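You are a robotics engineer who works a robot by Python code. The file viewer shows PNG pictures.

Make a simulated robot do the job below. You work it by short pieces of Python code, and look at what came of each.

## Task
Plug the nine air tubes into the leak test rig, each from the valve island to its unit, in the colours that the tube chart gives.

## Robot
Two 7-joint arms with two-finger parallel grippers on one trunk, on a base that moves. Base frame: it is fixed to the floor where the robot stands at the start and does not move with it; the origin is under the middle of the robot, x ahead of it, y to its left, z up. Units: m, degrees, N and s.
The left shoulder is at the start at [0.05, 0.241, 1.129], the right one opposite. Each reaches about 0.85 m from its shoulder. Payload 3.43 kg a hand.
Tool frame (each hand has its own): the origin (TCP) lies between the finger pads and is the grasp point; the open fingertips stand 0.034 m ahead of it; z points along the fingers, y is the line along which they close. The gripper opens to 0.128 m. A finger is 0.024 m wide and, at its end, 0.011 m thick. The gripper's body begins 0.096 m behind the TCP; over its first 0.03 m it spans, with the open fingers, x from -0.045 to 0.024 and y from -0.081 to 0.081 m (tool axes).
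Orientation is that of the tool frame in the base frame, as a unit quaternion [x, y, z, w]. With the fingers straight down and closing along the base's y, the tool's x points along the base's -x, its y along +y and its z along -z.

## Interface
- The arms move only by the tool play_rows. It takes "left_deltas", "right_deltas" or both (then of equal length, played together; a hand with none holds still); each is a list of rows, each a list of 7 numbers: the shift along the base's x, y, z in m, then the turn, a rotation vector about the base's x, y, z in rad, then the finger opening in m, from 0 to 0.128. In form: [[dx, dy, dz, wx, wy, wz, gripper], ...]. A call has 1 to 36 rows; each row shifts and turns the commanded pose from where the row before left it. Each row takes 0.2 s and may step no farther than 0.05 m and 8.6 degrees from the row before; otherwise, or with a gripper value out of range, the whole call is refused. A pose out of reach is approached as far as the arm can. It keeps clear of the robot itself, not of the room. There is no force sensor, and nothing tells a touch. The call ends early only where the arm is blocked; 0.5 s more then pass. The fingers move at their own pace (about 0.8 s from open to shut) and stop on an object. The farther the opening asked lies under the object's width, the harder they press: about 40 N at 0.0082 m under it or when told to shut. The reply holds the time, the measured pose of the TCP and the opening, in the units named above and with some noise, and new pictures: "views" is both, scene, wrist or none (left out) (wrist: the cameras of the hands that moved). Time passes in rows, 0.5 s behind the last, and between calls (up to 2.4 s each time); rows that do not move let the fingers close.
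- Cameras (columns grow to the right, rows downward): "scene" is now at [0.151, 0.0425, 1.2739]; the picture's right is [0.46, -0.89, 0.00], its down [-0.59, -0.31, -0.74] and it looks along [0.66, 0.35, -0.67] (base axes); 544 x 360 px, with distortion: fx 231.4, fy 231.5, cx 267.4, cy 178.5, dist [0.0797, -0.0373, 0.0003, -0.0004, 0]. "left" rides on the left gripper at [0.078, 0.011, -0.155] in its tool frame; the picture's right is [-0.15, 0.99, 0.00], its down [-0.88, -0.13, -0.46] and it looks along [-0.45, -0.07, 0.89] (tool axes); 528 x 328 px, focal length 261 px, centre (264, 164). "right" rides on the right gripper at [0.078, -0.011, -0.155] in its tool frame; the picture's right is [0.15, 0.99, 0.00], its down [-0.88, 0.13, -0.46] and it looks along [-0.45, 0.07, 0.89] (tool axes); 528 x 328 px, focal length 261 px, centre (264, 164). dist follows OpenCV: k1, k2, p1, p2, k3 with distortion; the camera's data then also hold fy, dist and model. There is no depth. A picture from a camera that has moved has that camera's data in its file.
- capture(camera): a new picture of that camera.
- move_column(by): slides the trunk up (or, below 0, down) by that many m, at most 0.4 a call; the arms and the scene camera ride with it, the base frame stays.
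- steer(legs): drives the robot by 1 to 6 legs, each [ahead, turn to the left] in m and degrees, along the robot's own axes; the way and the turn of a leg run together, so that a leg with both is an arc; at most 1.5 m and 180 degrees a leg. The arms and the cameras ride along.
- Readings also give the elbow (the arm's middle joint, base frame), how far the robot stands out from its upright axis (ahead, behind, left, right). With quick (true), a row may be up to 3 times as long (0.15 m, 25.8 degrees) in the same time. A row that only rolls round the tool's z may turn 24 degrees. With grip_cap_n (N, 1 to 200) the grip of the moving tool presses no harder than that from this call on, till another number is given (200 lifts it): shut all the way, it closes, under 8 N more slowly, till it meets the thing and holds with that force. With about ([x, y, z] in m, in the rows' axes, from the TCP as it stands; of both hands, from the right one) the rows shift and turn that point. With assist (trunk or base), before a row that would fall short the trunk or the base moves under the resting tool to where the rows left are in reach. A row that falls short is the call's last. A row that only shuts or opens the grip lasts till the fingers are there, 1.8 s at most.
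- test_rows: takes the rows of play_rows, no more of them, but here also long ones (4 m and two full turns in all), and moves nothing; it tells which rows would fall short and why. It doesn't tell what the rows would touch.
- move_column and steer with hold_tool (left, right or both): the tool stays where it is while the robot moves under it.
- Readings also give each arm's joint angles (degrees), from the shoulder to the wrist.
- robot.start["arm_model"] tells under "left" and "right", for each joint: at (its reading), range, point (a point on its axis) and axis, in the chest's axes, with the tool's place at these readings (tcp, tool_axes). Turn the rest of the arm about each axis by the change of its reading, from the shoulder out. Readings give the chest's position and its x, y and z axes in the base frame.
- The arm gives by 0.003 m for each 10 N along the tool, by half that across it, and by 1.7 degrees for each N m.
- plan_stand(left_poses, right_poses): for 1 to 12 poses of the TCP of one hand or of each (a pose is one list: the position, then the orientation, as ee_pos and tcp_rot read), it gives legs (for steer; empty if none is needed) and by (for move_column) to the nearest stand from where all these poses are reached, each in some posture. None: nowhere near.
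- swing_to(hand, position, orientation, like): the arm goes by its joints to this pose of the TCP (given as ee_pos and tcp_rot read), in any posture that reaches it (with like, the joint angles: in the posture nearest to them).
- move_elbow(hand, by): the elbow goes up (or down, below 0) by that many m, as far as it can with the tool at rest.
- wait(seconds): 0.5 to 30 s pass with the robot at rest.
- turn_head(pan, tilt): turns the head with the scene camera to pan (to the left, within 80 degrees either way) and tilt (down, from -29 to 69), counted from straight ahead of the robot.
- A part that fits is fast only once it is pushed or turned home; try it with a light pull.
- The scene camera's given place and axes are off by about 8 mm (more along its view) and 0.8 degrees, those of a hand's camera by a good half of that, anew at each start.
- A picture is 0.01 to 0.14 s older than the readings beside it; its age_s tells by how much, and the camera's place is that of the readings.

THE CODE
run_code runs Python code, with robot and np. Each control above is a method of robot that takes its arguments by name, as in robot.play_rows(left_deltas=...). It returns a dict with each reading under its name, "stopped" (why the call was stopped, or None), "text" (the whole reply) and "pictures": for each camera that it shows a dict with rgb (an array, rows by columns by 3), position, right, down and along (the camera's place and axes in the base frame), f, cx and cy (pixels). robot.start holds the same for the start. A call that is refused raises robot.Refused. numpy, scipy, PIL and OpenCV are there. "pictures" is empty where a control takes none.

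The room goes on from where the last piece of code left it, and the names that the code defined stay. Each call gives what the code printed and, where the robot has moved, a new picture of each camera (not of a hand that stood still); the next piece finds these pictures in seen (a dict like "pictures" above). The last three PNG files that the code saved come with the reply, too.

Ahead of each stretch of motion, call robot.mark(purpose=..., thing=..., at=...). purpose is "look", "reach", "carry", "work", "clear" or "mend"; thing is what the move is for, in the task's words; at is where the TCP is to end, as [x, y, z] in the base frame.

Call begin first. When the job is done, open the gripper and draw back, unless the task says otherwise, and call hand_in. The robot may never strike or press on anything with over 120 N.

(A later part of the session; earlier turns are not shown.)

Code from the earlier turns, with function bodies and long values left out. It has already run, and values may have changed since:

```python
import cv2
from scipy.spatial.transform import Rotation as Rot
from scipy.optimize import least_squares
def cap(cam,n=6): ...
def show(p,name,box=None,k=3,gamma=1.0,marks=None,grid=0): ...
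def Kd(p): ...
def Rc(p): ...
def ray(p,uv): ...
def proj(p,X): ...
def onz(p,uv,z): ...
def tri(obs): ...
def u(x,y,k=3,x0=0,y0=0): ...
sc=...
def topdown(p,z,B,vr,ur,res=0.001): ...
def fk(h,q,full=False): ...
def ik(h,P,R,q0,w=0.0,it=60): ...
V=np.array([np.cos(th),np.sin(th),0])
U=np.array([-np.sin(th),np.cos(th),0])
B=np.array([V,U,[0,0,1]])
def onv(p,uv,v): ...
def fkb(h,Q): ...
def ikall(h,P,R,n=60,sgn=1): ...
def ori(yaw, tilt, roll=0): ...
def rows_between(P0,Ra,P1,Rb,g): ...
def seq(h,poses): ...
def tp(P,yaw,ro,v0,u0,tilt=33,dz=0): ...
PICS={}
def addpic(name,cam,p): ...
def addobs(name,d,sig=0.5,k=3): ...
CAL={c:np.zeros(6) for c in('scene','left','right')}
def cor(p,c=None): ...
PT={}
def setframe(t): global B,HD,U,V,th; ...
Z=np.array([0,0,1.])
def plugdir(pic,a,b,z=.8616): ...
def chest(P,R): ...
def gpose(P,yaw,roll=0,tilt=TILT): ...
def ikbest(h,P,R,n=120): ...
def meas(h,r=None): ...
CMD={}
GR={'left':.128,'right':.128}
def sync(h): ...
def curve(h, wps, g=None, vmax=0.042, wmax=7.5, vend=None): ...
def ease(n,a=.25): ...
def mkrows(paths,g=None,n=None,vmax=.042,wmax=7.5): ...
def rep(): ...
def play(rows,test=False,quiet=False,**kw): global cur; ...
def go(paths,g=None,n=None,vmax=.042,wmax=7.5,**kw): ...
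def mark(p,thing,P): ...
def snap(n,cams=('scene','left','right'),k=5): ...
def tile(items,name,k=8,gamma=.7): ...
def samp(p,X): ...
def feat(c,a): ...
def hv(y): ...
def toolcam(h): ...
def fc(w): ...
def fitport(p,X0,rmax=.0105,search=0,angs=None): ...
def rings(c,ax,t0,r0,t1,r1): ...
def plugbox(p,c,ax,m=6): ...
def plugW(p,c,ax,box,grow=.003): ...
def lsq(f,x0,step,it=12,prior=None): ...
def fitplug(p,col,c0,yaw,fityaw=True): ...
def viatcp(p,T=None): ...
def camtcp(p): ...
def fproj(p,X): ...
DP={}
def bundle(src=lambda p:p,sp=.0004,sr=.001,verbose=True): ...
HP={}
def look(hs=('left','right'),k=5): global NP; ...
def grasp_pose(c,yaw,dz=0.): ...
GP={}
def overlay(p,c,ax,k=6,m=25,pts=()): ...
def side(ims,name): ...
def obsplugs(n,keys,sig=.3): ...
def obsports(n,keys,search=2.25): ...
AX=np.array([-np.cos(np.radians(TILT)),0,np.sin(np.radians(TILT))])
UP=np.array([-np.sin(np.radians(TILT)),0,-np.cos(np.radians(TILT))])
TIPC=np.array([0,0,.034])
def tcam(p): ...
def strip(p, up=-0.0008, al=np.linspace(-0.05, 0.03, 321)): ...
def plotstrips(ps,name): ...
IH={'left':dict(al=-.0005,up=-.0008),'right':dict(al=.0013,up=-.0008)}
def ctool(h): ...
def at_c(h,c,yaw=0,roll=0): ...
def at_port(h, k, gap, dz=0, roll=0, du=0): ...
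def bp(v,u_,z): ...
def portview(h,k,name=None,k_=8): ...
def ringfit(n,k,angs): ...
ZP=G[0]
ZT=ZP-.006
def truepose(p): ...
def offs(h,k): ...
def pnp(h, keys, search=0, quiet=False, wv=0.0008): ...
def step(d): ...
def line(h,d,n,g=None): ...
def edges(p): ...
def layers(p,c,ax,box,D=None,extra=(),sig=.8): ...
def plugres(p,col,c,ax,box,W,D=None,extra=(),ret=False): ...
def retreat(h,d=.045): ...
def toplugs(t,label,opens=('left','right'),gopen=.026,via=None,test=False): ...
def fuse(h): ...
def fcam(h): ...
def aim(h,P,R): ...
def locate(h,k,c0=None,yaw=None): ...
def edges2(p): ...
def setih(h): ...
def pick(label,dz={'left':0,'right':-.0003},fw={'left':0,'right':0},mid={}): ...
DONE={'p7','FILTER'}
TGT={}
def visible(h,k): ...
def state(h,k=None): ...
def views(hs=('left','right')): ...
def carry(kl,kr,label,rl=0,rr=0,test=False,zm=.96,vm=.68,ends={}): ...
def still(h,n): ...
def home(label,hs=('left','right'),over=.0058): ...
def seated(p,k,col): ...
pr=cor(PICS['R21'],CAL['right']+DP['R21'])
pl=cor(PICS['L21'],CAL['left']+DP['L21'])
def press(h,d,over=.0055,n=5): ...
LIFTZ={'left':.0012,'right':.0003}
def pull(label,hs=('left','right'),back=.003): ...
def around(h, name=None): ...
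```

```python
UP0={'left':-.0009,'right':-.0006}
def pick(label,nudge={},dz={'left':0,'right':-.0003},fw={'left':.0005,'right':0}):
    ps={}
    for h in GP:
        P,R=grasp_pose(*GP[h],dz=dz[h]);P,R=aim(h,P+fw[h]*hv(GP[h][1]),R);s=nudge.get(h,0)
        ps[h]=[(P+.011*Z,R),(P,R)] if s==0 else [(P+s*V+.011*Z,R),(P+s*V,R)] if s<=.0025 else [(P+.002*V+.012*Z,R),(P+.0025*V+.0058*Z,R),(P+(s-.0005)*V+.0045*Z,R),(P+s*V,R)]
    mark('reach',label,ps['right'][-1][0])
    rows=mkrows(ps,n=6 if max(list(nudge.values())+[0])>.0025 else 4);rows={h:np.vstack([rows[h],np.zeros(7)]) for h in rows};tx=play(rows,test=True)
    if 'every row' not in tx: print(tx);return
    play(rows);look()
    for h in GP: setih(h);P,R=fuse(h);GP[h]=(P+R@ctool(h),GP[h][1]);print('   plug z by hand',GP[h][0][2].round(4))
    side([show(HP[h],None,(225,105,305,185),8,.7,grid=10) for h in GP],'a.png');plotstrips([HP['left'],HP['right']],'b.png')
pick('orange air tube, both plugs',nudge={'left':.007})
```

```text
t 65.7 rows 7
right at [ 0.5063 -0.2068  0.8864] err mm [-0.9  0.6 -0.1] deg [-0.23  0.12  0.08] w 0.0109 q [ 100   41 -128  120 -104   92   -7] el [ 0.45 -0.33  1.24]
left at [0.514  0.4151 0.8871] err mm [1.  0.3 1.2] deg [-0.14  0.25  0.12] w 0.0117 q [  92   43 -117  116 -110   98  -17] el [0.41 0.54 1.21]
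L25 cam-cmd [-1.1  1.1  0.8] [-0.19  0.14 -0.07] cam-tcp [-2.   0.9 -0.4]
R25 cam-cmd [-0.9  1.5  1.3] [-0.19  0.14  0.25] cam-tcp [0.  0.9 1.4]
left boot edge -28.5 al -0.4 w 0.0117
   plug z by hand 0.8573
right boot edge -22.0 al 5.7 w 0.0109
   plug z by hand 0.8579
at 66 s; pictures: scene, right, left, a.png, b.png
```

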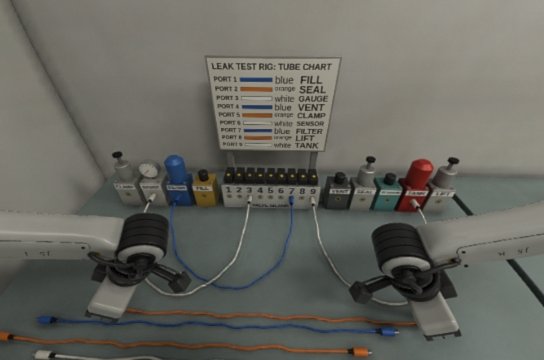

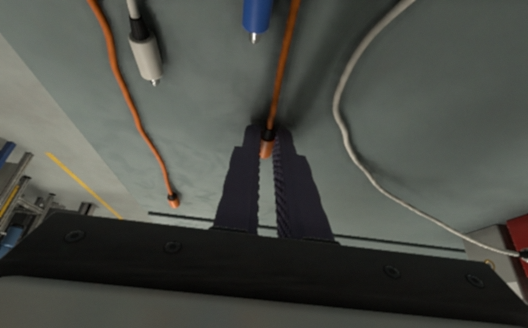

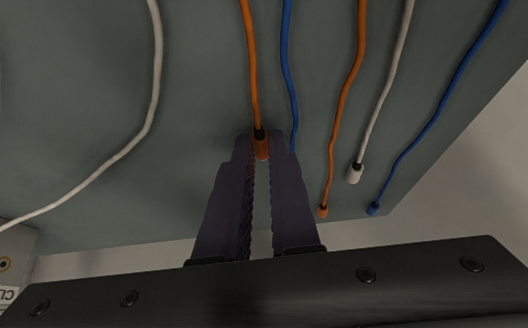

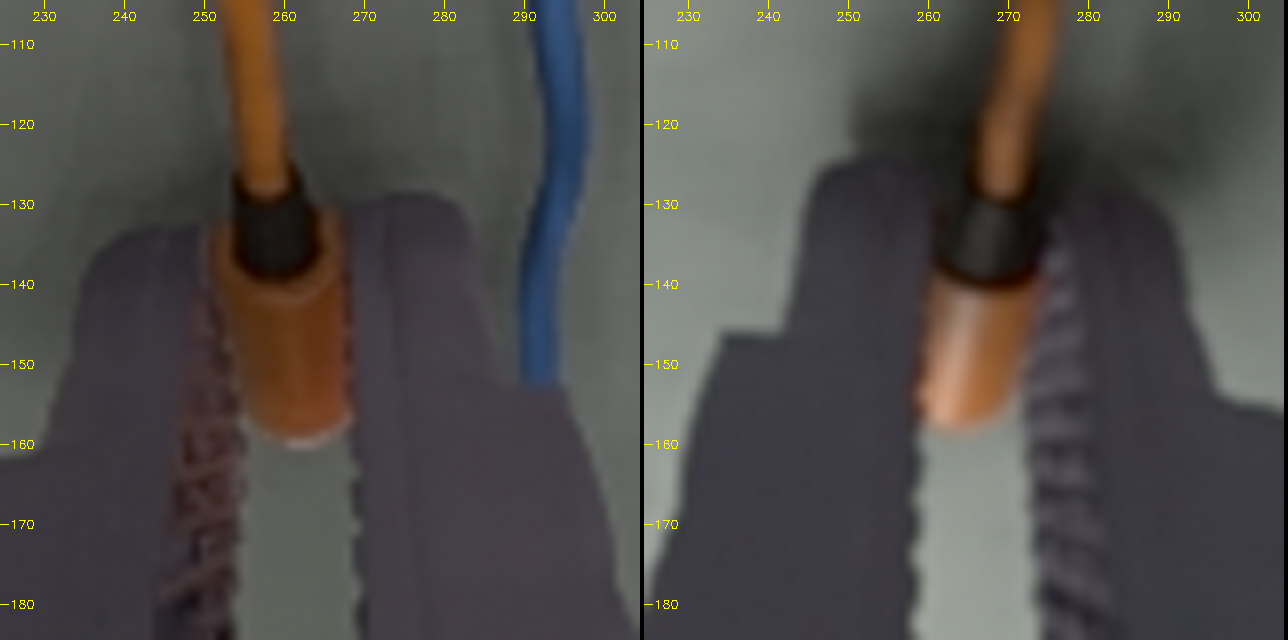

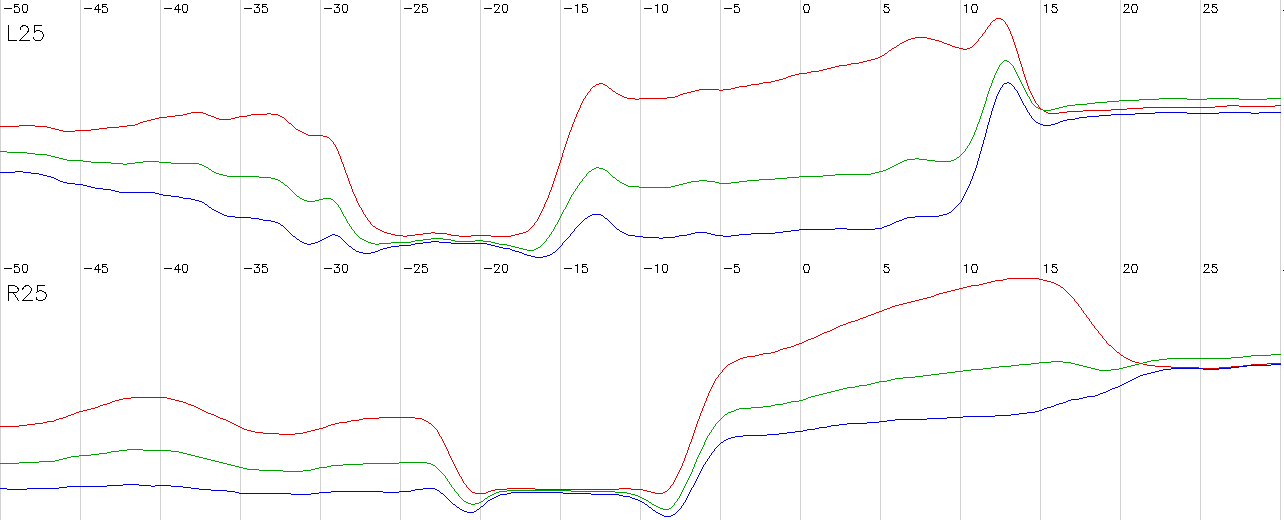

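```python
d=hv(GP['right'][1])*.0048
mark('mend','grip on the orange plug',CMD['right'][0]+d)
play({'right':[np.r_[np.zeros(6),.018],np.r_[d*.6+.0012*Z,0,0,0,.018],np.r_[d*.4-.0012*Z,0,0,0,.018],np.zeros(7)]});look(('right',))
h='right';setih(h);P,R=fuse(h);GP[h]=(P+R@ctool(h),GP[h][1]);print(GP[h][0]@B.T)
side([show(HP[h],None,(225,105,305,185),8,.7,grid=10) for h in GP],'a.png');plotstrips([HP['right']],'b.png')
carry('p2','SEAL','',test=True)
```

```text
t 67.5 rows 4
right at [ 0.5062 -0.211   0.8874] err mm [-1.   1.2  0.9] deg [-0.25  0.02  0.28] w 0.0114 q [ 100   42 -128  121 -104   92   -7] el [ 0.45 -0.33  1.24]
left at [0.5141 0.4152 0.8871] err mm [1.  0.4 1.2] deg [-0.14  0.25  0.12] w 0.0117 q [  92   43 -117  116 -110   98  -17] el [0.41 0.54 1.21]
R26 cam-cmd [-1.3  0.8  1.9] [-0.13 -0.02  0.17] cam-tcp [-0.3 -0.4  1. ]
right boot edge -28.8 al -1.1 w 0.0114
[ 0.5063 -0.2289  0.8586]
hand spacing [0.62 0.62 0.61 0.59 0.57 0.54 0.52 0.49 0.47 0.44 0.41 0.38 0.37 0.36 0.36 0.36]
every row is in reach
at 68 s; pictures: scene, right, a.png, b.png
```

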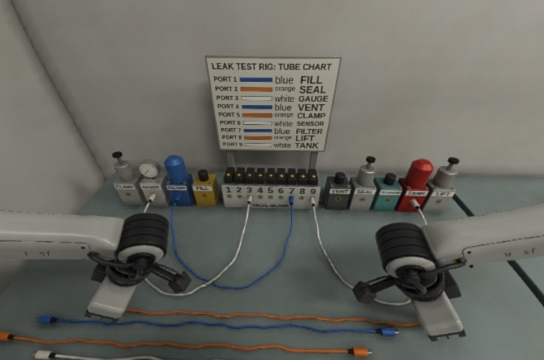

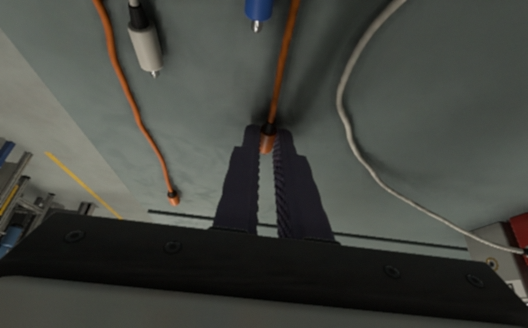

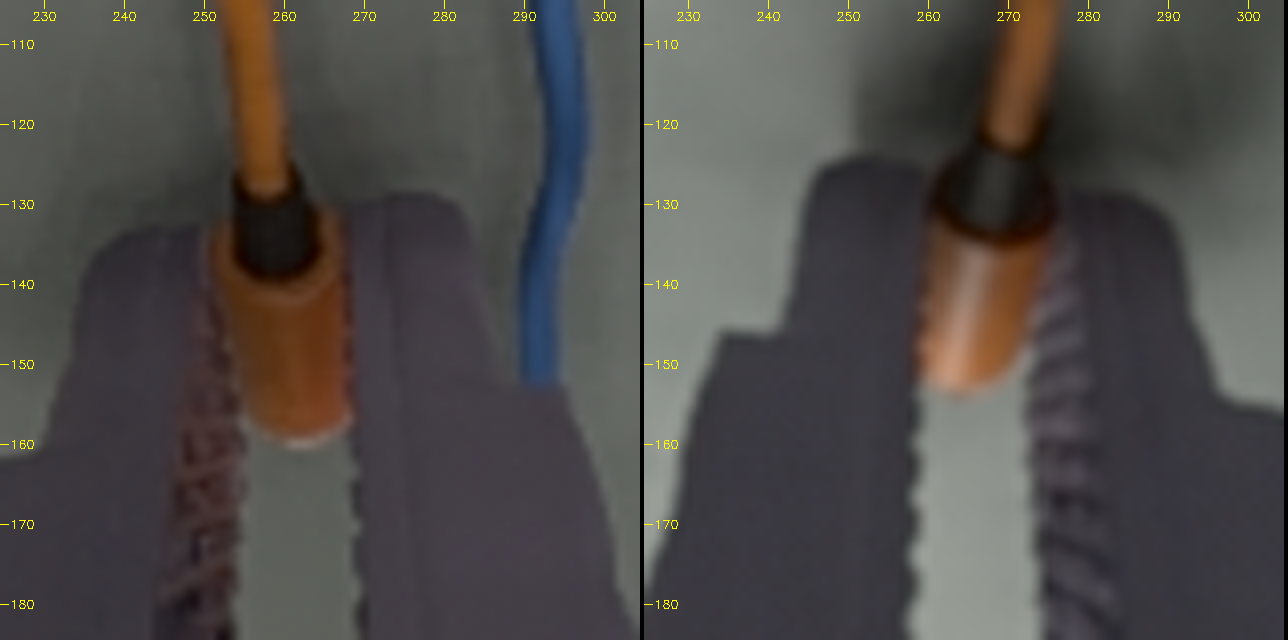

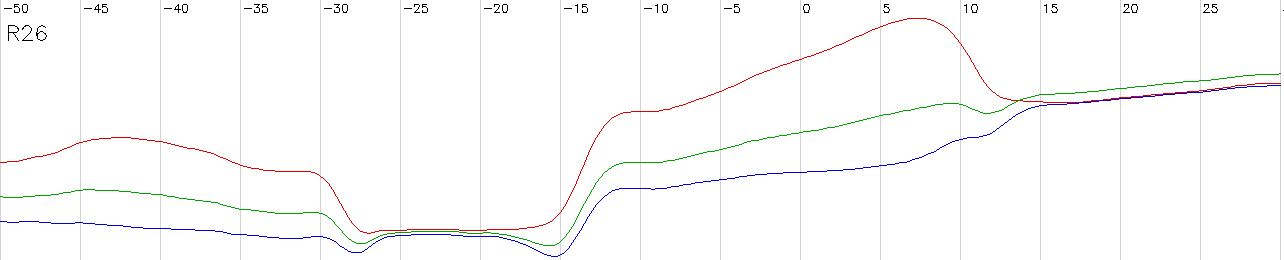

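```python
IH['right']=dict(al=.0004,up=-.0016)
carry('p2','SEAL','orange air tube to port 2 and SEAL',vm=.67,zm=.965)
```

```text
hand spacing [0.62 0.62 0.61 0.59 0.57 0.54 0.52 0.49 0.47 0.44 0.41 0.38 0.37 0.36 0.36 0.36]
t 71.2 rows 16
right at [ 0.7672 -0.1596  0.9308] err mm [-0.9  1.4  2.5] deg [-0.02 -0.24 -0.13] w 0.0114 q [ 104   45 -125   94 -115   46 -113] el [ 0.44 -0.35  1.25]
left at [0.7699 0.2011 0.9304] err mm [ 1.1 -1.2  2.8] deg [-0.13  0.03 -0.06] w 0.0116 q [  92   20 -109   82 -118   58 -108] el [0.47 0.43 1.22]
L27 cam-cmd [ 0.5 -0.1  3. ] [-0.1   0.09 -0.17] cam-tcp [-0.6  1.1  0.2]
R27 cam-cmd [0.2 2.  3. ] [-0.05 -0.12 -0.06] cam-tcp [1.  0.6 0.5]
left p2 5 seen; port - body front [13.5  0.6 -1.4] axis [-0.19 -0.12] true-cmd [ 1.6 -0.5  1.5] boot edge -27.3
  drop p6 0.31
right SEAL 3 seen; port - body front [14.1 -0.6 -2.3] axis [-0.08  0.13] true-cmd [0.8 0.7 2.2] boot edge -28.5
at 71 s; pictures: scene, right, left, a.png, b.png
```

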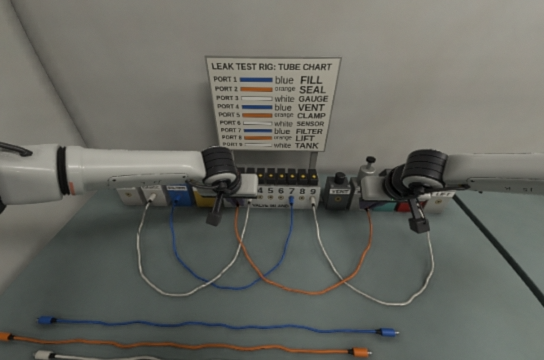

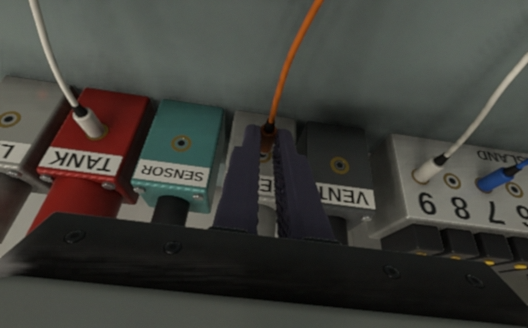

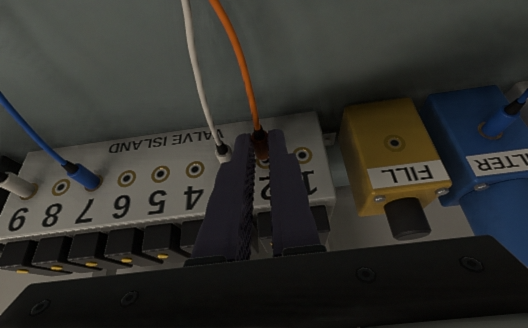

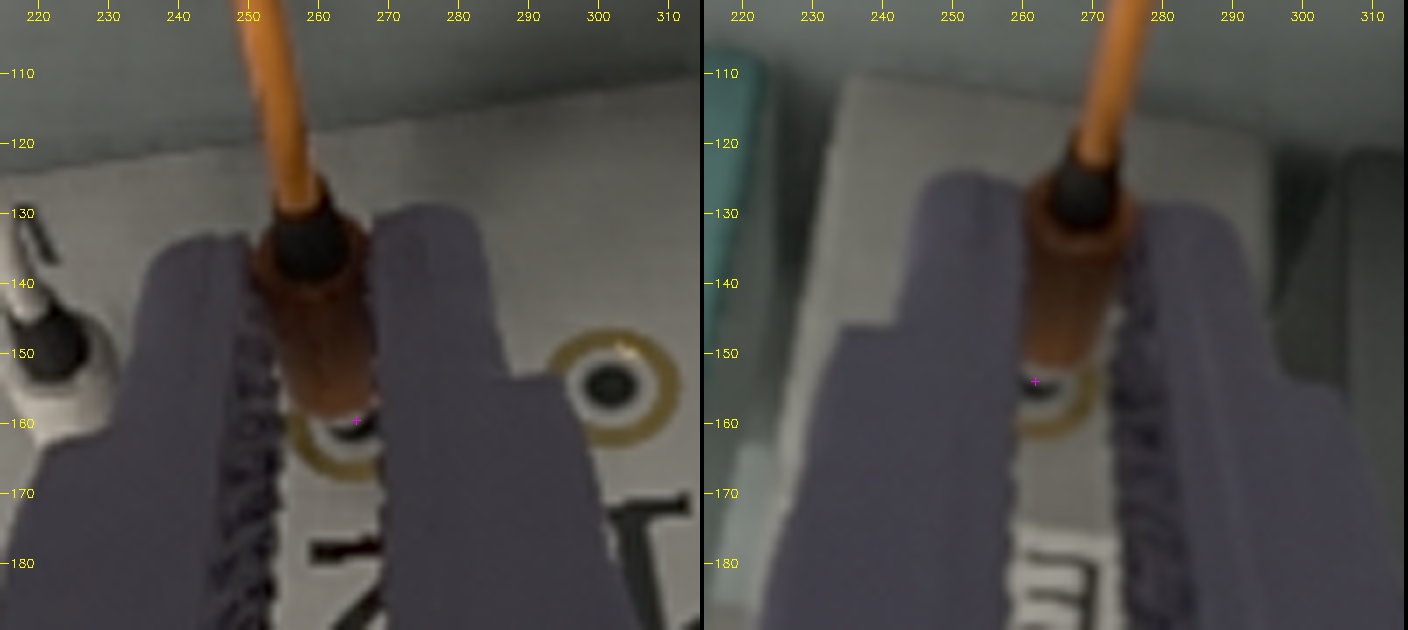

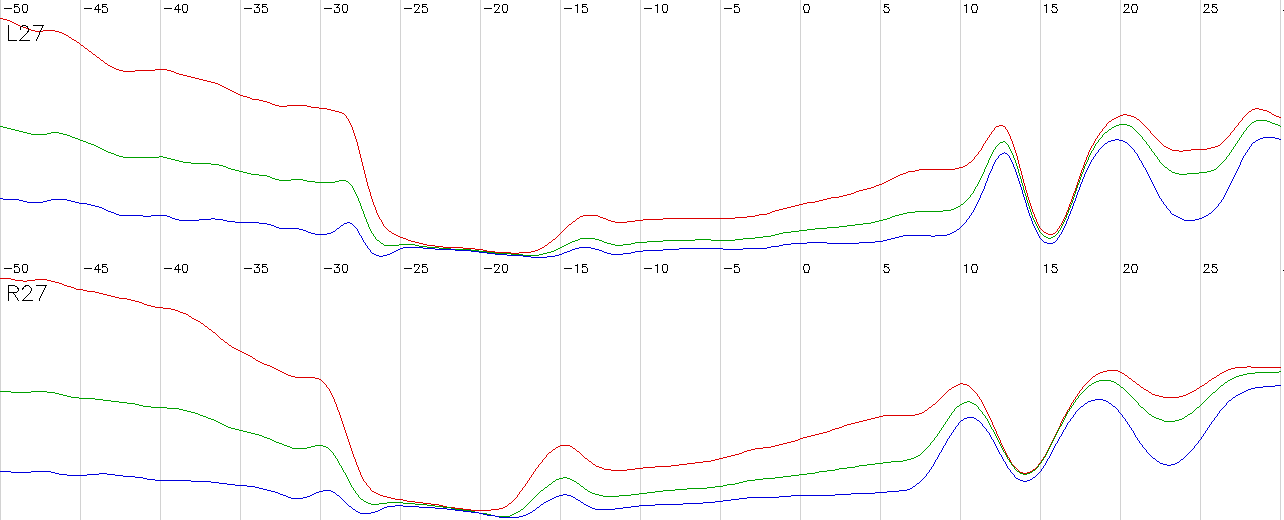

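```python
HP['left']['d']+=.0005*Z;HP['right']['d']+=.0005*Z
home('orange air tube into port 2 and SEAL')
```

```text
t 72.8 rows 6
right at [ 0.7838 -0.1606  0.9288] err mm [-5.  1.  2.] deg [-0.17  0.51 -0.09] w 0.0114 q [ 102   42 -124   88 -111   45 -118] el [ 0.45 -0.33  1.25]
left at [0.7828 0.2029 0.9282] err mm [-6.8 -0.1  0.3] deg [-0.17  0.99 -0.22] w 0.0116 q [  92   18 -108   76 -114   57 -113] el [0.48 0.43 1.21]
L28 cam-cmd [-5.7 -0.3  0.7] [-0.15  1.1  -0.15] cam-tcp [ 1.1 -0.2  0.4]
R28 cam-cmd [-5.9  0.6  4.1] [-0.13  0.4  -0.  ] cam-tcp [-0.9 -0.4  2.1]
left p2 5 seen; port - body front [ 0.3 -0.1 -0.5] axis [-0.19 -1.07] true-cmd [-5.6 -0.3  0.8] boot edge -28.2
right SEAL 3 seen; port - body front [-0.4 -0.  -0.9] axis [-0.04 -0.41] true-cmd [-5.2  0.7  2.6] boot edge -29.0
at 73 s; pictures: scene, right, left, a.png, b.png
```

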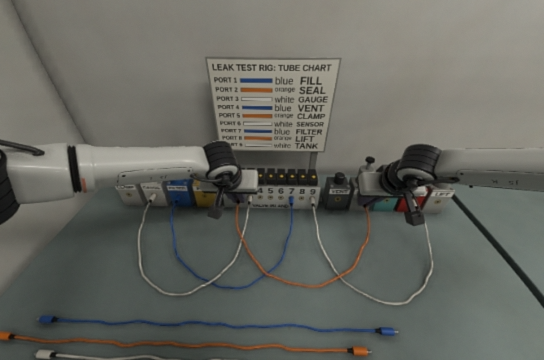

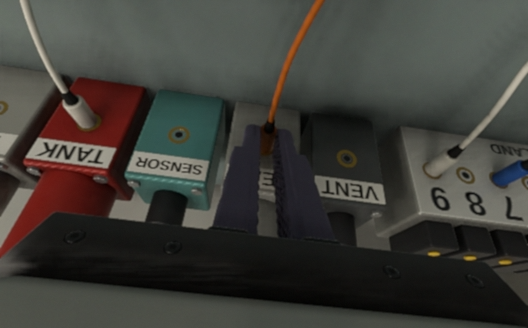

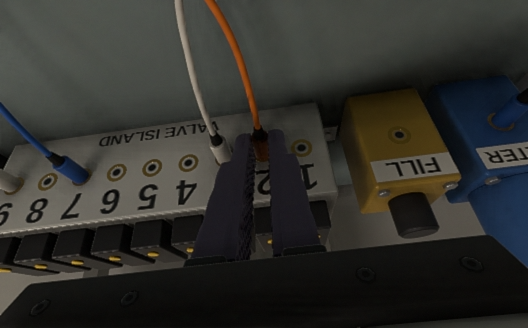

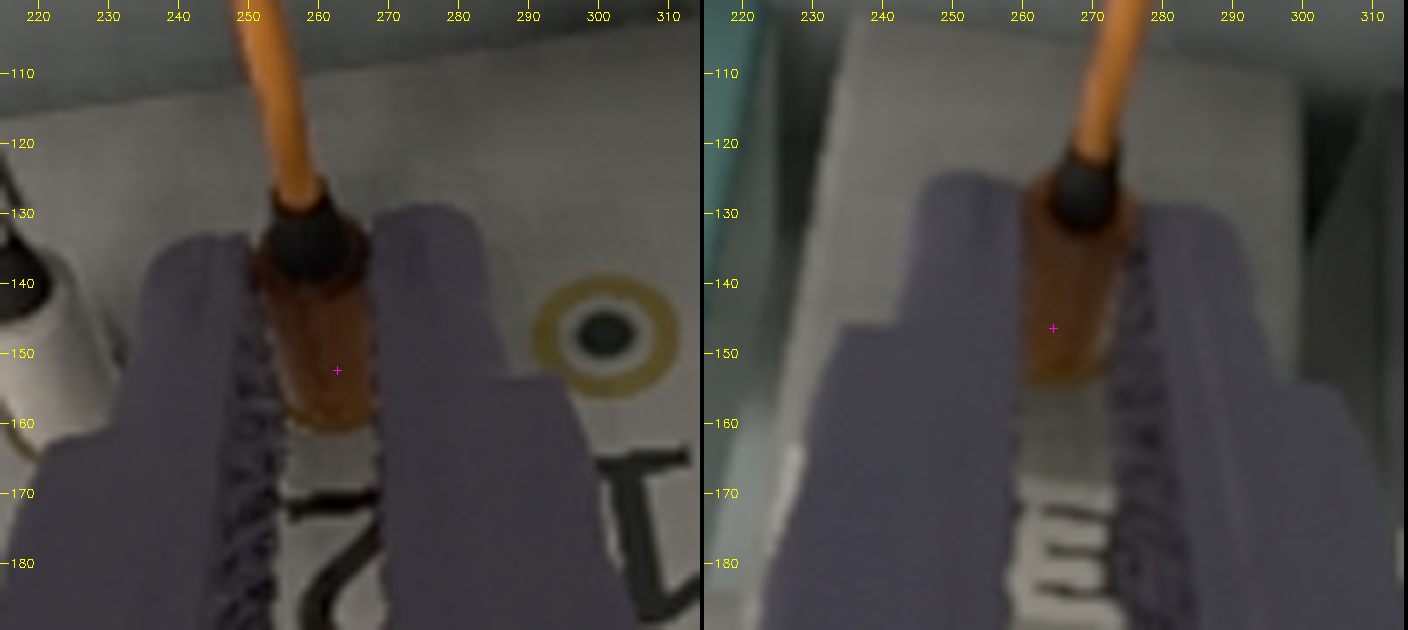

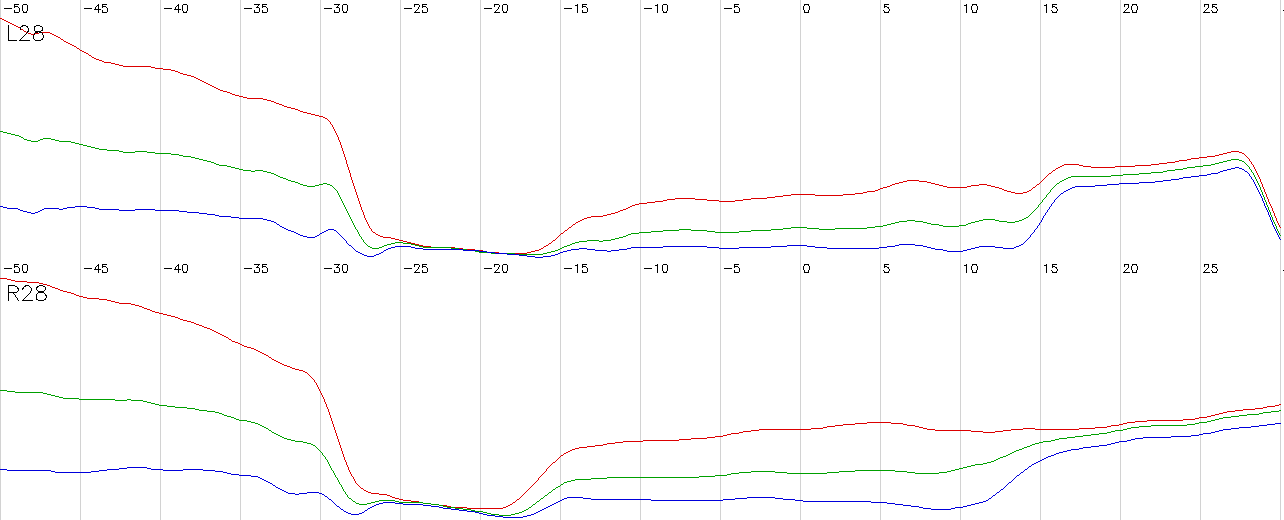

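```python
pull('light pull on the orange plugs in port 2 and SEAL')
```

```text
t 73.6 rows 2
right at [ 0.7831 -0.1613  0.9296] err mm [2.4 0.3 3.1] deg [ 0.06 -0.47 -0.1 ] w 0.0114 q [ 102   43 -124   90 -114   45 -115] el [ 0.44 -0.34  1.25]
left at [0.7823 0.2045 0.9278] err mm [1.2 1.6 1.1] deg [-0.28  0.05 -0.34] w 0.0116 q [  92   19 -108   78 -116   57 -111] el [0.48 0.43 1.21]
L29 cam-cmd [ 2.2 -1.   2.7] [-0.33  0.21 -0.43] cam-tcp [ 1.  -2.6  1.6]
R29 cam-cmd [1.8 1.6 3.3] [ 0.08 -0.47  0.1 ] cam-tcp [-0.6  1.4  0.2]
left p2 5 seen; port - body front [ 0.2 -0.2 -0.4] axis [-0.39 -0.2 ] true-cmd [ 2.6 -0.   1.4] boot edge -28.5
right SEAL 3 seen; port - body front [-0.4  0.  -0.7] axis [0.07 0.45] true-cmd [2.5 0.5 2.3] boot edge -29.0
at 74 s; pictures: scene, a.png, b.png
```

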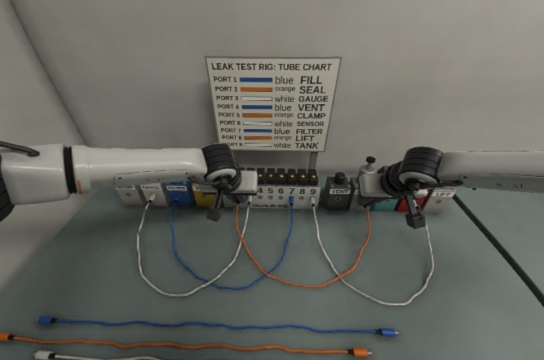

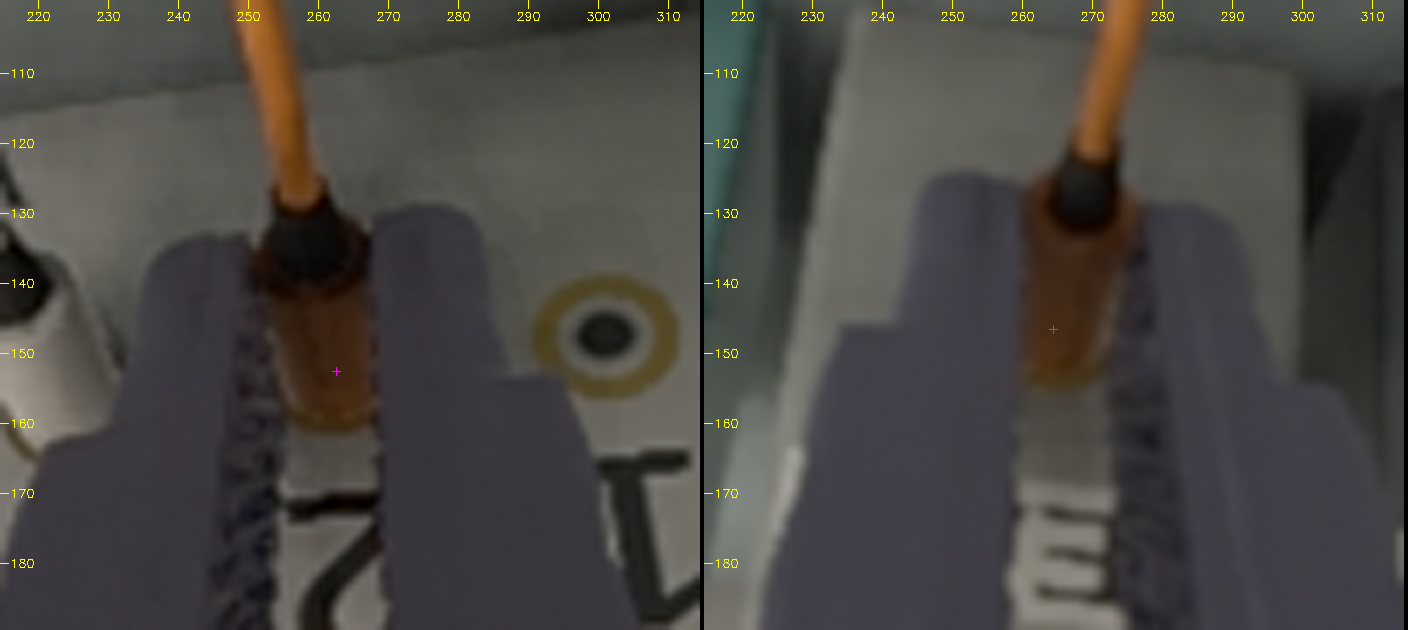

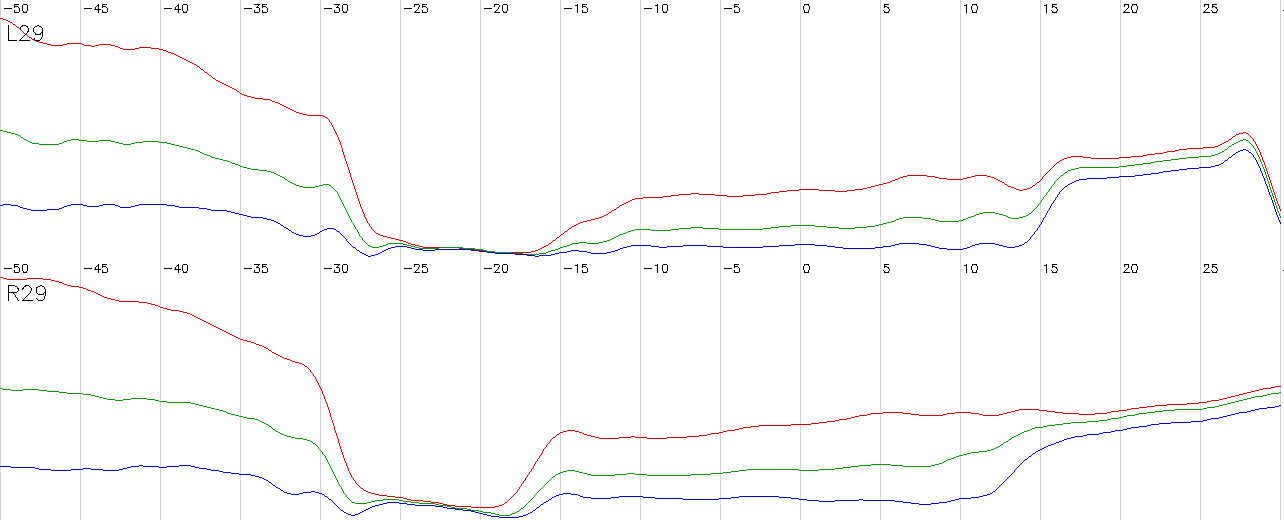

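```python
LAG0={'left':bp(.0002,.0004,.0006),'right':bp(-.0012,.0009,.0012)}
def aim(h,P,R,w=.35):
    p=HP[h];Pc,Rc_=fuse(h);return P-(w*(Pc-p['cmd'][0])+(1-w)*LAG0[h]),R
for k in sc:
    if k[0] in '12345': PT[k]=PT[k]+U*(-.002 if k[1]=='L' else .002)
def inhand(h):
    P,R=fuse(h);d=R.T@(GP[h][0]-P)-TIPC;return np.array([d@AX,d[1],d@UP])
def lower(t,label,nudge={},above=.002):
    ps={}
    for h in GP:
        P,R=aim(h,*grasp_pose(*GP[h],dz=above));s=nudge.get(h,0);P0=P-above*Z
        ps[h]=[(P+s*V+.009*Z,R),(P+s*V,R)] if s<=.0025 else [(P0+.002*V+.012*Z,R),(P0+.0025*V+.0058*Z,R),(P0+(s-.0005)*V+.0045*Z,R),(P+s*V,R)]
    mark('reach',label,ps['right'][-1][0]-above*Z)
    rows=mkrows(ps,n=5 if max(list(nudge.values())+[0])>.0025 else 3);tx=play(rows,test=True)
    if 'every row' not in tx: print(tx);return
    play(rows);look()
    for h in GP:
        old=GP[h];locate(h,f'{t}{h[0].upper()}',old[0]+V*max(0,nudge.get(h,0)-.004),old[1]);print('   in hand al,y,up',(inhand(h)*1e3).round(1))
    side([overlay(fcam(h),GP[h][0],hv(GP[h][1]),k=7,m=22) for h in GP],'a.png')
def grip(want=.0012,lat={}):
    rows={}
    for h in GP:
        al,y,up=inhand(h);a=CMD[h][1]@AX;d=a*(al-want)+Z*(up+.0005)+CMD[h][1][:,1]*y*lat.get(h,1)*.6;print(h,'last step',(B@d*1e3).round(1))
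        rows[h]=[np.r_[d,0,0,0,GR[h]],np.zeros(7)]
    play(rows);look()
    for h in GP:
        P,R=fuse(h);UP0[h]=float(np.clip(.5*(ZP-(P+R@TIPC)[2])+.5*-.0009,-.002,0));setih(h);GP[h]=(P+R@ctool(h),GP[h][1]);print('   up',round(UP0[h]*1e3,1))
    side([show(HP[h],None,(225,105,305,185),8,.7,grid=10) for h in GP],'a.png');plotstrips([HP['left'],HP['right']],'b.png')
toplugs(5,('orange air tube','second blue air tube, both plugs'),gopen=.024)
side([around(h) for h in GP],'a.png')
```

```text
t 78.2 rows 16
right at [ 0.4885 -0.1022  0.9137] err mm [ 0.1 -0.7  2.1] deg [-0.27 -0.22  0.19] w 0.0244 q [  99   23 -119  117  -91   97    5] el [ 0.5  -0.24  1.24]
left at [0.4889 0.5233 0.9103] err mm [ 0.4  0.9 -1.3] deg [-0.1   0.12  0.14] w 0.0244 q [  98   65 -120  122 -118   97  -33] el [0.31 0.61 1.22]
L30 cam-cmd [ 0.6  0.  -0.1] [-0.12  0.11  0.15] cam-tcp [ 0.2 -0.9  1.2]
R30 cam-cmd [-1.   2.   1.7] [-0.21 -0.15  0.11] cam-tcp [-1.1  2.7 -0.4]
5L [0.4883 0.5422 0.8575] shift [-0.2  0.6  0. ] yaw 90.0 fit 0.031
5R [ 0.4881 -0.1209  0.8575] shift [-0.4 -0.2  0. ] yaw -90.2 fit 0.038
at 78 s; pictures: scene, right, left, a.png
```

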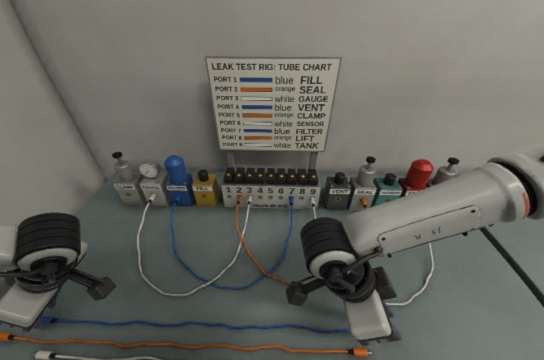

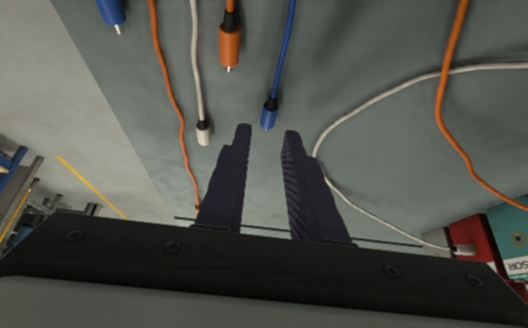

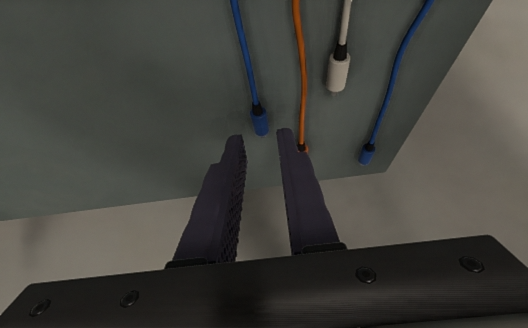

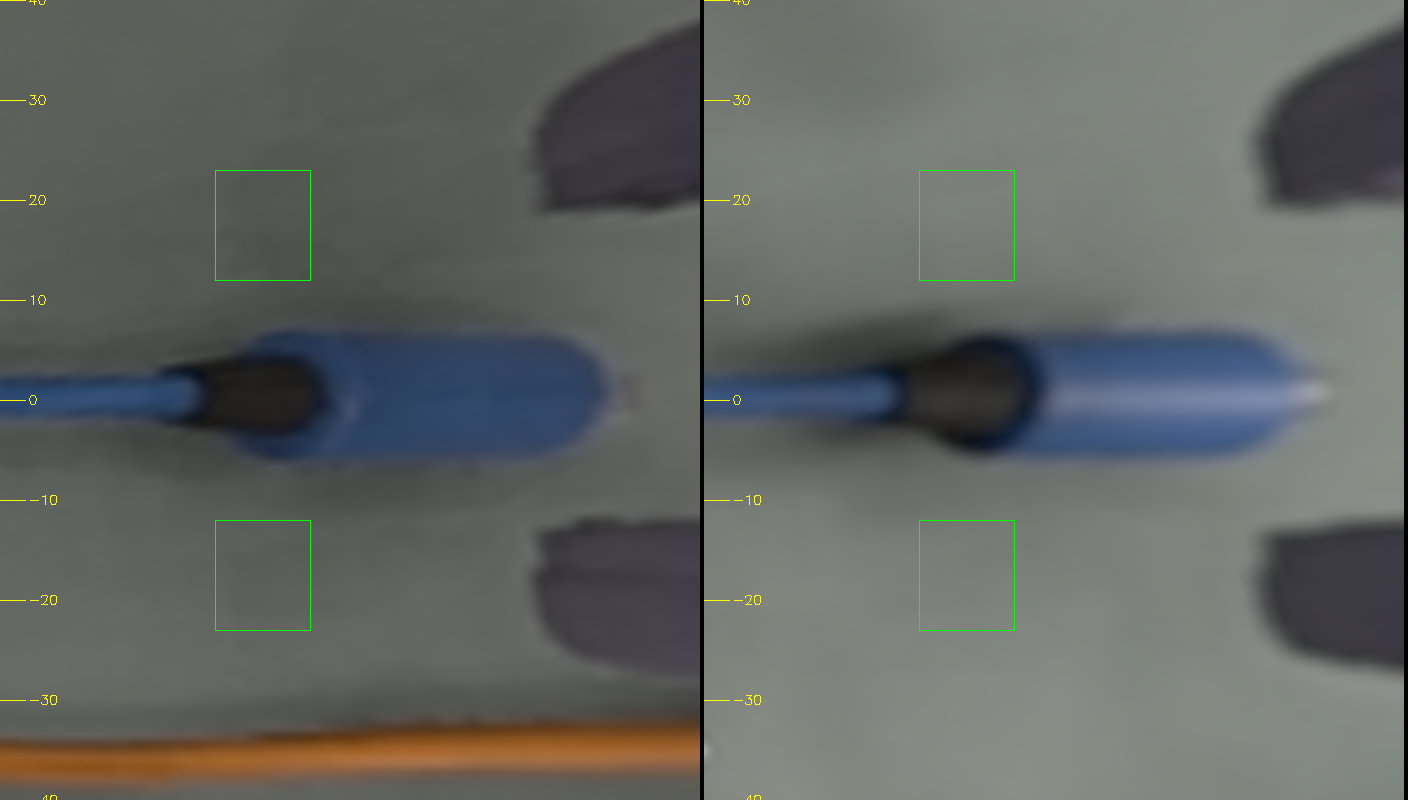

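```python
lower(5,'second blue air tube, both plugs')
if all(abs(inhand(h)[0]-.001)<.005 and abs(inhand(h)[1])<.005 and -.006<inhand(h)[2]<0 for h in GP): grip()
```

```text
t 79.3 rows 3
right at [ 0.4894 -0.1033  0.8889] err mm [ 0.3 -0.9  1.7] deg [-0.19 -0.16  0.38] w 0.0244 q [  96   22 -121  116  -94   95    6] el [ 0.5  -0.24  1.23]
left at [0.4901 0.5238 0.8866] err mm [ 2.1  1.3 -1.8] deg [-0.1   0.12  0.15] w 0.0244 q [  94   64 -121  120 -120   94  -31] el [0.32 0.61 1.21]
L31 cam-cmd [1.7 0.8 0.2] [-0.18  0.12 -0.  ] cam-tcp [-0.4 -0.5  2. ]
R31 cam-cmd [-0.8 -0.4  3.1] [-0.17 -0.12  0.43] cam-tcp [-1.1  0.5  1.4]
5L [0.488  0.5423 0.8575] shift [-0.3  0.1  0. ] yaw 89.7 fit 0.043
   in hand al,y,up [ 0.5  1.5 -1.7]
5R [ 0.4882 -0.121   0.8575] shift [ 0.1 -0.   0. ] yaw -90.6 fit 0.059
   in hand al,y,up [-0.5 -0.8 -3.2]
left last step [-0.9 -0.7 -1.2]
right last step [-0.5  1.7 -2.7]
t 80.3 rows 2
right at [ 0.4891 -0.1009  0.8853] err mm [ 0.5 -0.2  0.8] deg [-0.14 -0.15 -0.15] w 0.0113 q [  95   22 -121  115  -94   95    6] el [ 0.5  -0.24  1.23]
left at [0.4886 0.5215 0.886 ] err mm [ 1.5 -0.3 -1.2] deg [-0.19  0.06  0.14] w 0.0111 q [  94   64 -121  120 -120   94  -31] el [0.32 0.61 1.21]
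L32 cam-cmd [ 2.6 -0.4 -0.6] [-0.28  0.09 -0.  ] cam-tcp [ 1.1 -0.1  0.6]
R32 cam-cmd [-0.9  0.9  2.5] [-0.15 -0.16 -0.11] cam-tcp [-1.5  1.1  1.7]
left boot edge -25.2 al 2.5 w 0.0111
   up -0.6
right boot edge -24.5 al 2.9 w 0.0113
   up -0.4
at 80 s; pictures: scene, right, left, a.png, b.png
```

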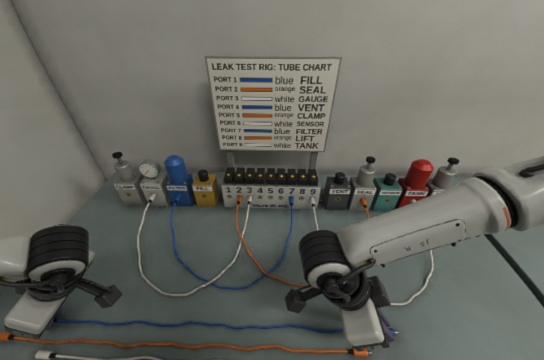

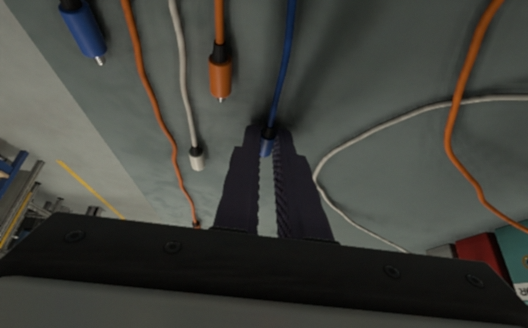

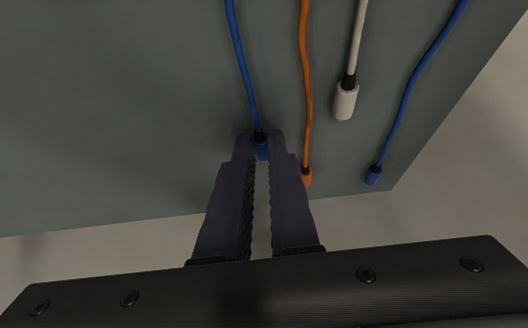

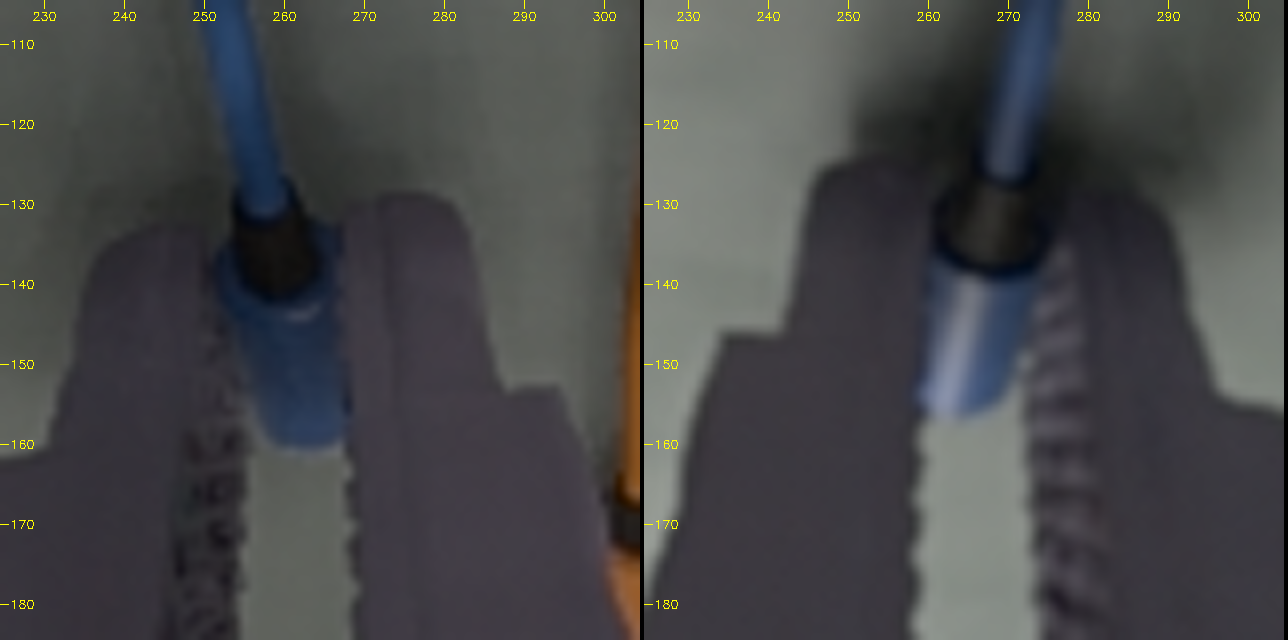

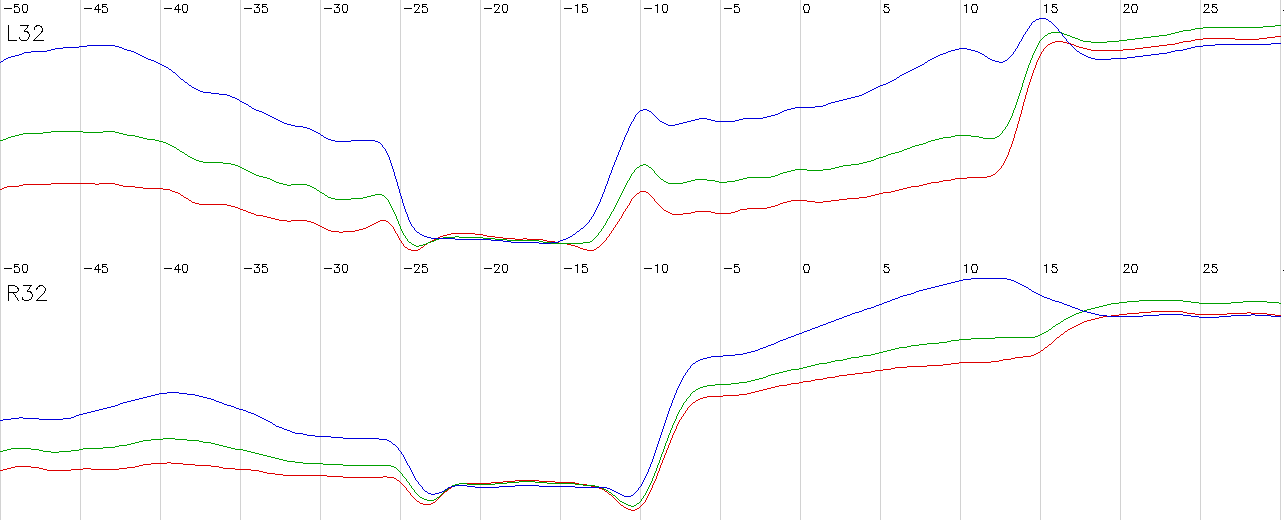

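```python
IH['left']=dict(al=.0022,up=-.0004);IH['right']=dict(al=.0021,up=0.)
from scipy.special import expit
def fittarget(h,k,p=None,ih=None):
    p=p or cor(HP[h],CAL[h]+DP.get(HP[h]['name'],0));t=cor(toolcam(h));uv0=proj(p,PT[k])
    yy,xx=np.mgrid[int(uv0[1])-8:int(uv0[1])+13,int(uv0[0])-14:int(uv0[0])+15];uv=np.c_[xx.ravel(),yy.ravel()].astype(float)
    fr=proj(t,TIPC+((ih or IH[h])['al']+.012)*AX+((ih or IH[h])['up']+.006)*UP)[1]
    lo,hi={'left':(255.6,267.0),'right':(260.5,271.5)}[h]
    m=(uv[:,0]>lo)&(uv[:,0]<hi)&(uv[:,1]>fr+2.5);uv=uv[m];X=onv(p,uv,PT[k]@V)-PT[k];s=np.c_[X@U,X@Z];m=np.linalg.norm(s,axis=1)<.0115;s=s[m];y=p['rgb'][uv[m,1].astype(int),uv[m,0].astype(int)]
    w={'left':.00035,'right':.0005}[h]
    def f(d):
        r=np.linalg.norm(s-d*1e-3,axis=1);A=np.stack([expit((R_-r)/w) for R_ in(.0028,.0053,.0083)]+[np.ones(len(r))],1)
        return (A@np.linalg.lstsq(A,y,rcond=None)[0]-y).ravel()/y.std(0).mean()
    o=least_squares(lambda d:f(d-10),[10.,10.],diff_step=.005);d=o.x-10
    return d,np.sqrt(np.mean(o.fun**2)),proj(p,PT[k]+(d[0]*U+d[1]*Z)*1e-3)
for n,k,ih in(('L27','p2',(-.0004,-.0009)),('R27','SEAL',(.0004,-.0016)),('L21','GAUGE',(.0022,-.0003)),('R21','p3',(.0007,-.0006)),('L15','p9',(.0006,-.0009)),('R15','TANK',(0,0))):
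    h=PICS[n]['cam'];print(n,k,fittarget(h,k,cor(PICS[n],CAL[h]+DP[n]),dict(al=ih[0],up=ih[1]))[:2])
def pnp(h,keys,search=0,quiet=False,wv=.0006,tgt=None):
    p=HP[h];pc=fcam(h);o=[]
    for k in keys:
        q,d,e,_=fitport(pc,PT[k],search=2.25)
        if e<.16 or(k in('VENT','SENSOR') and e<.24): o.append((k,q,.15))
        else: print('  drop',k,round(e,2))
    Pf,Rf=fuse(h);Pc,Rcm=camtcp(p);d0=Rc(p).T@(viatcp(p,(Pf,Rf))['position']-p['position']);r0=Rot.from_matrix(Rc(p).T@Rf@Rcm.T@Rc(p)).as_rotvec()
    def solve():
        if not o: return np.r_[d0,r0]
        X=np.array([PT[k] for k,q,s in o]);uv=np.array([q for k,q,s in o]);sg=np.array([s for k,q,s in o])[:,None]
        f=lambda x:np.r_[((fproj(cor(p,CAL[h]+x),X)-uv)/sg).ravel(),(x[:3]-d0-np.cross(x[3:]-r0,[0,0,-.17]))/wv,(x[3:]-r0)/.0015]
        return least_squares(f,np.r_[d0,r0],x_scale=.001,loss='soft_l1',f_scale=2).x
    DP[p['name']]=solve()
    if tgt:
        d,e,q=fittarget(h,tgt);print('  target ring off by',d.round(2),'fit',round(e,2))
        if e<.45 and np.abs(d).max()<3: o.append((tgt,q,.4));DP[p['name']]=solve()
    p['obs']=o
def state(h,k=None,pre=False):
    k=k or TGT[h];pnp(h,visible(h,k),quiet=True,tgt=k if pre else None);P,R=truepose(HP[h]);a=R@AX;front=P+R@ctool(h)+.012*a
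    print(h,k,len(HP[h]['obs']),'seen; port - body front',(B@(PT[k]-front)*1e3).round(1),'axis',np.degrees(B@a)[1:].round(2),'true-cmd',(B@(P-CMD[h][0])*1e3).round(1),'boot edge',round(edges2(HP[h]),1))
    HP[h]['d']=PT[k]-front;HP[h]['lag']=P-CMD[h][0];return HP[h]['d']
def carry(kl,kr,label,rl=0,rr=0,test=False,zm=.965,vm=.67,ends={}):
    TGT.update(left=kl,right=kr);ps={}
    for h,k,ro,s in(('left',kl,rl,1),('right',kr,rr,-1)):
        c,y=GP[h];um=.55*(c@U)+.45*((ends[h][-1][0] if h in ends else PT[k])@U)
        ps[h]=[at_c(h,c+.04*Z-s*.004*U+.004*V,y-s),at_c(h,bp(vm,um,zm),s*48,ro*.3)]+(ends.get(h) or [at_port(h,k,.036,.022,ro),at_port(h,k,.016,-.0006,ro)])
    rows=mkrows(ps);tx=play(rows,test=True)
    e={h:np.cumsum(rows[h][:,:3],0)+CMD[h][0] for h in rows};print('hand spacing',np.linalg.norm(e['left']-e['right'],axis=1).round(2))
    if test or 'every row' not in tx: print(tx);return
    mark('carry',label,ps['right'][-1][0]);play(rows);look()
    for h in ps:
        if h not in ends: state(h,pre=True)
    views([h for h in ps if h not in ends])
carry('p4','VENT','blue air tube to port 4 and VENT',vm=.68)
```

```text
L27 p2 (array([-0.2476,  0.2634]), np.float64(0.2861866966956839))
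R27 SEAL (array([-0.0939,  0.2044]), np.float64(0.2861484991632984))
L21 GAUGE (array([-0.2826,  0.2729]), np.float64(0.18482364758149047))
R21 p3 (array([0.0339, 0.3167]), np.float64(0.2318183090672162))
L15 p9 (array([0.0298, 0.285 ]), np.float64(0.21393426156574363))
R15 TANK (array([0.0013, 0.0272]), np.float64(0.48444035783529077))
hand spacing [0.62 0.62 0.61 0.6  0.58 0.55 0.52 0.48 0.45 0.42 0.39 0.35 0.31 0.27 0.25 0.24 0.23 0.23 0.23]
t 84.6 rows 19
right at [ 0.7647 -0.0908  0.9269] err mm [-0.7  0.2  0.7] deg [-0.02  0.01 -0.03] w 0.0114 q [ 101   36 -121   93 -117   51 -105] el [ 0.47 -0.3   1.25]
left at [0.7658 0.139  0.9268] err mm [ 0.7 -1.3  0.3] deg [0.18 0.1  0.15] w 0.0112 q [  92   10 -109   76 -117   60 -104] el [0.48 0.38 1.21]
L33 cam-cmd [ 2.4 -0.3  0.4] [0.24 0.12 0.06] cam-tcp [1.7 1.  0. ]
R33 cam-cmd [-0.8  0.6  1.2] [-0.08  0.08  0.02] cam-tcp [-0.1  0.4  0.5]
  target ring off by [-0.2   0.22] fit 0.22
left p4 5 seen; port - body front [14.3  1.   1.3] axis [ 0.03 -0.1 ] true-cmd [ 1.8 -1.1 -0.6] boot edge -25.0
  drop p4 0.25
  target ring off by [-0.06 -0.07] fit 0.39
right VENT 5 seen; port - body front [15.4  0.2  0.5] axis [-0.06 -0.04] true-cmd [ 0.6 -0.1  0.2] boot edge -24.0
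at 85 s; pictures: scene, right, left, a.png, b.png
```

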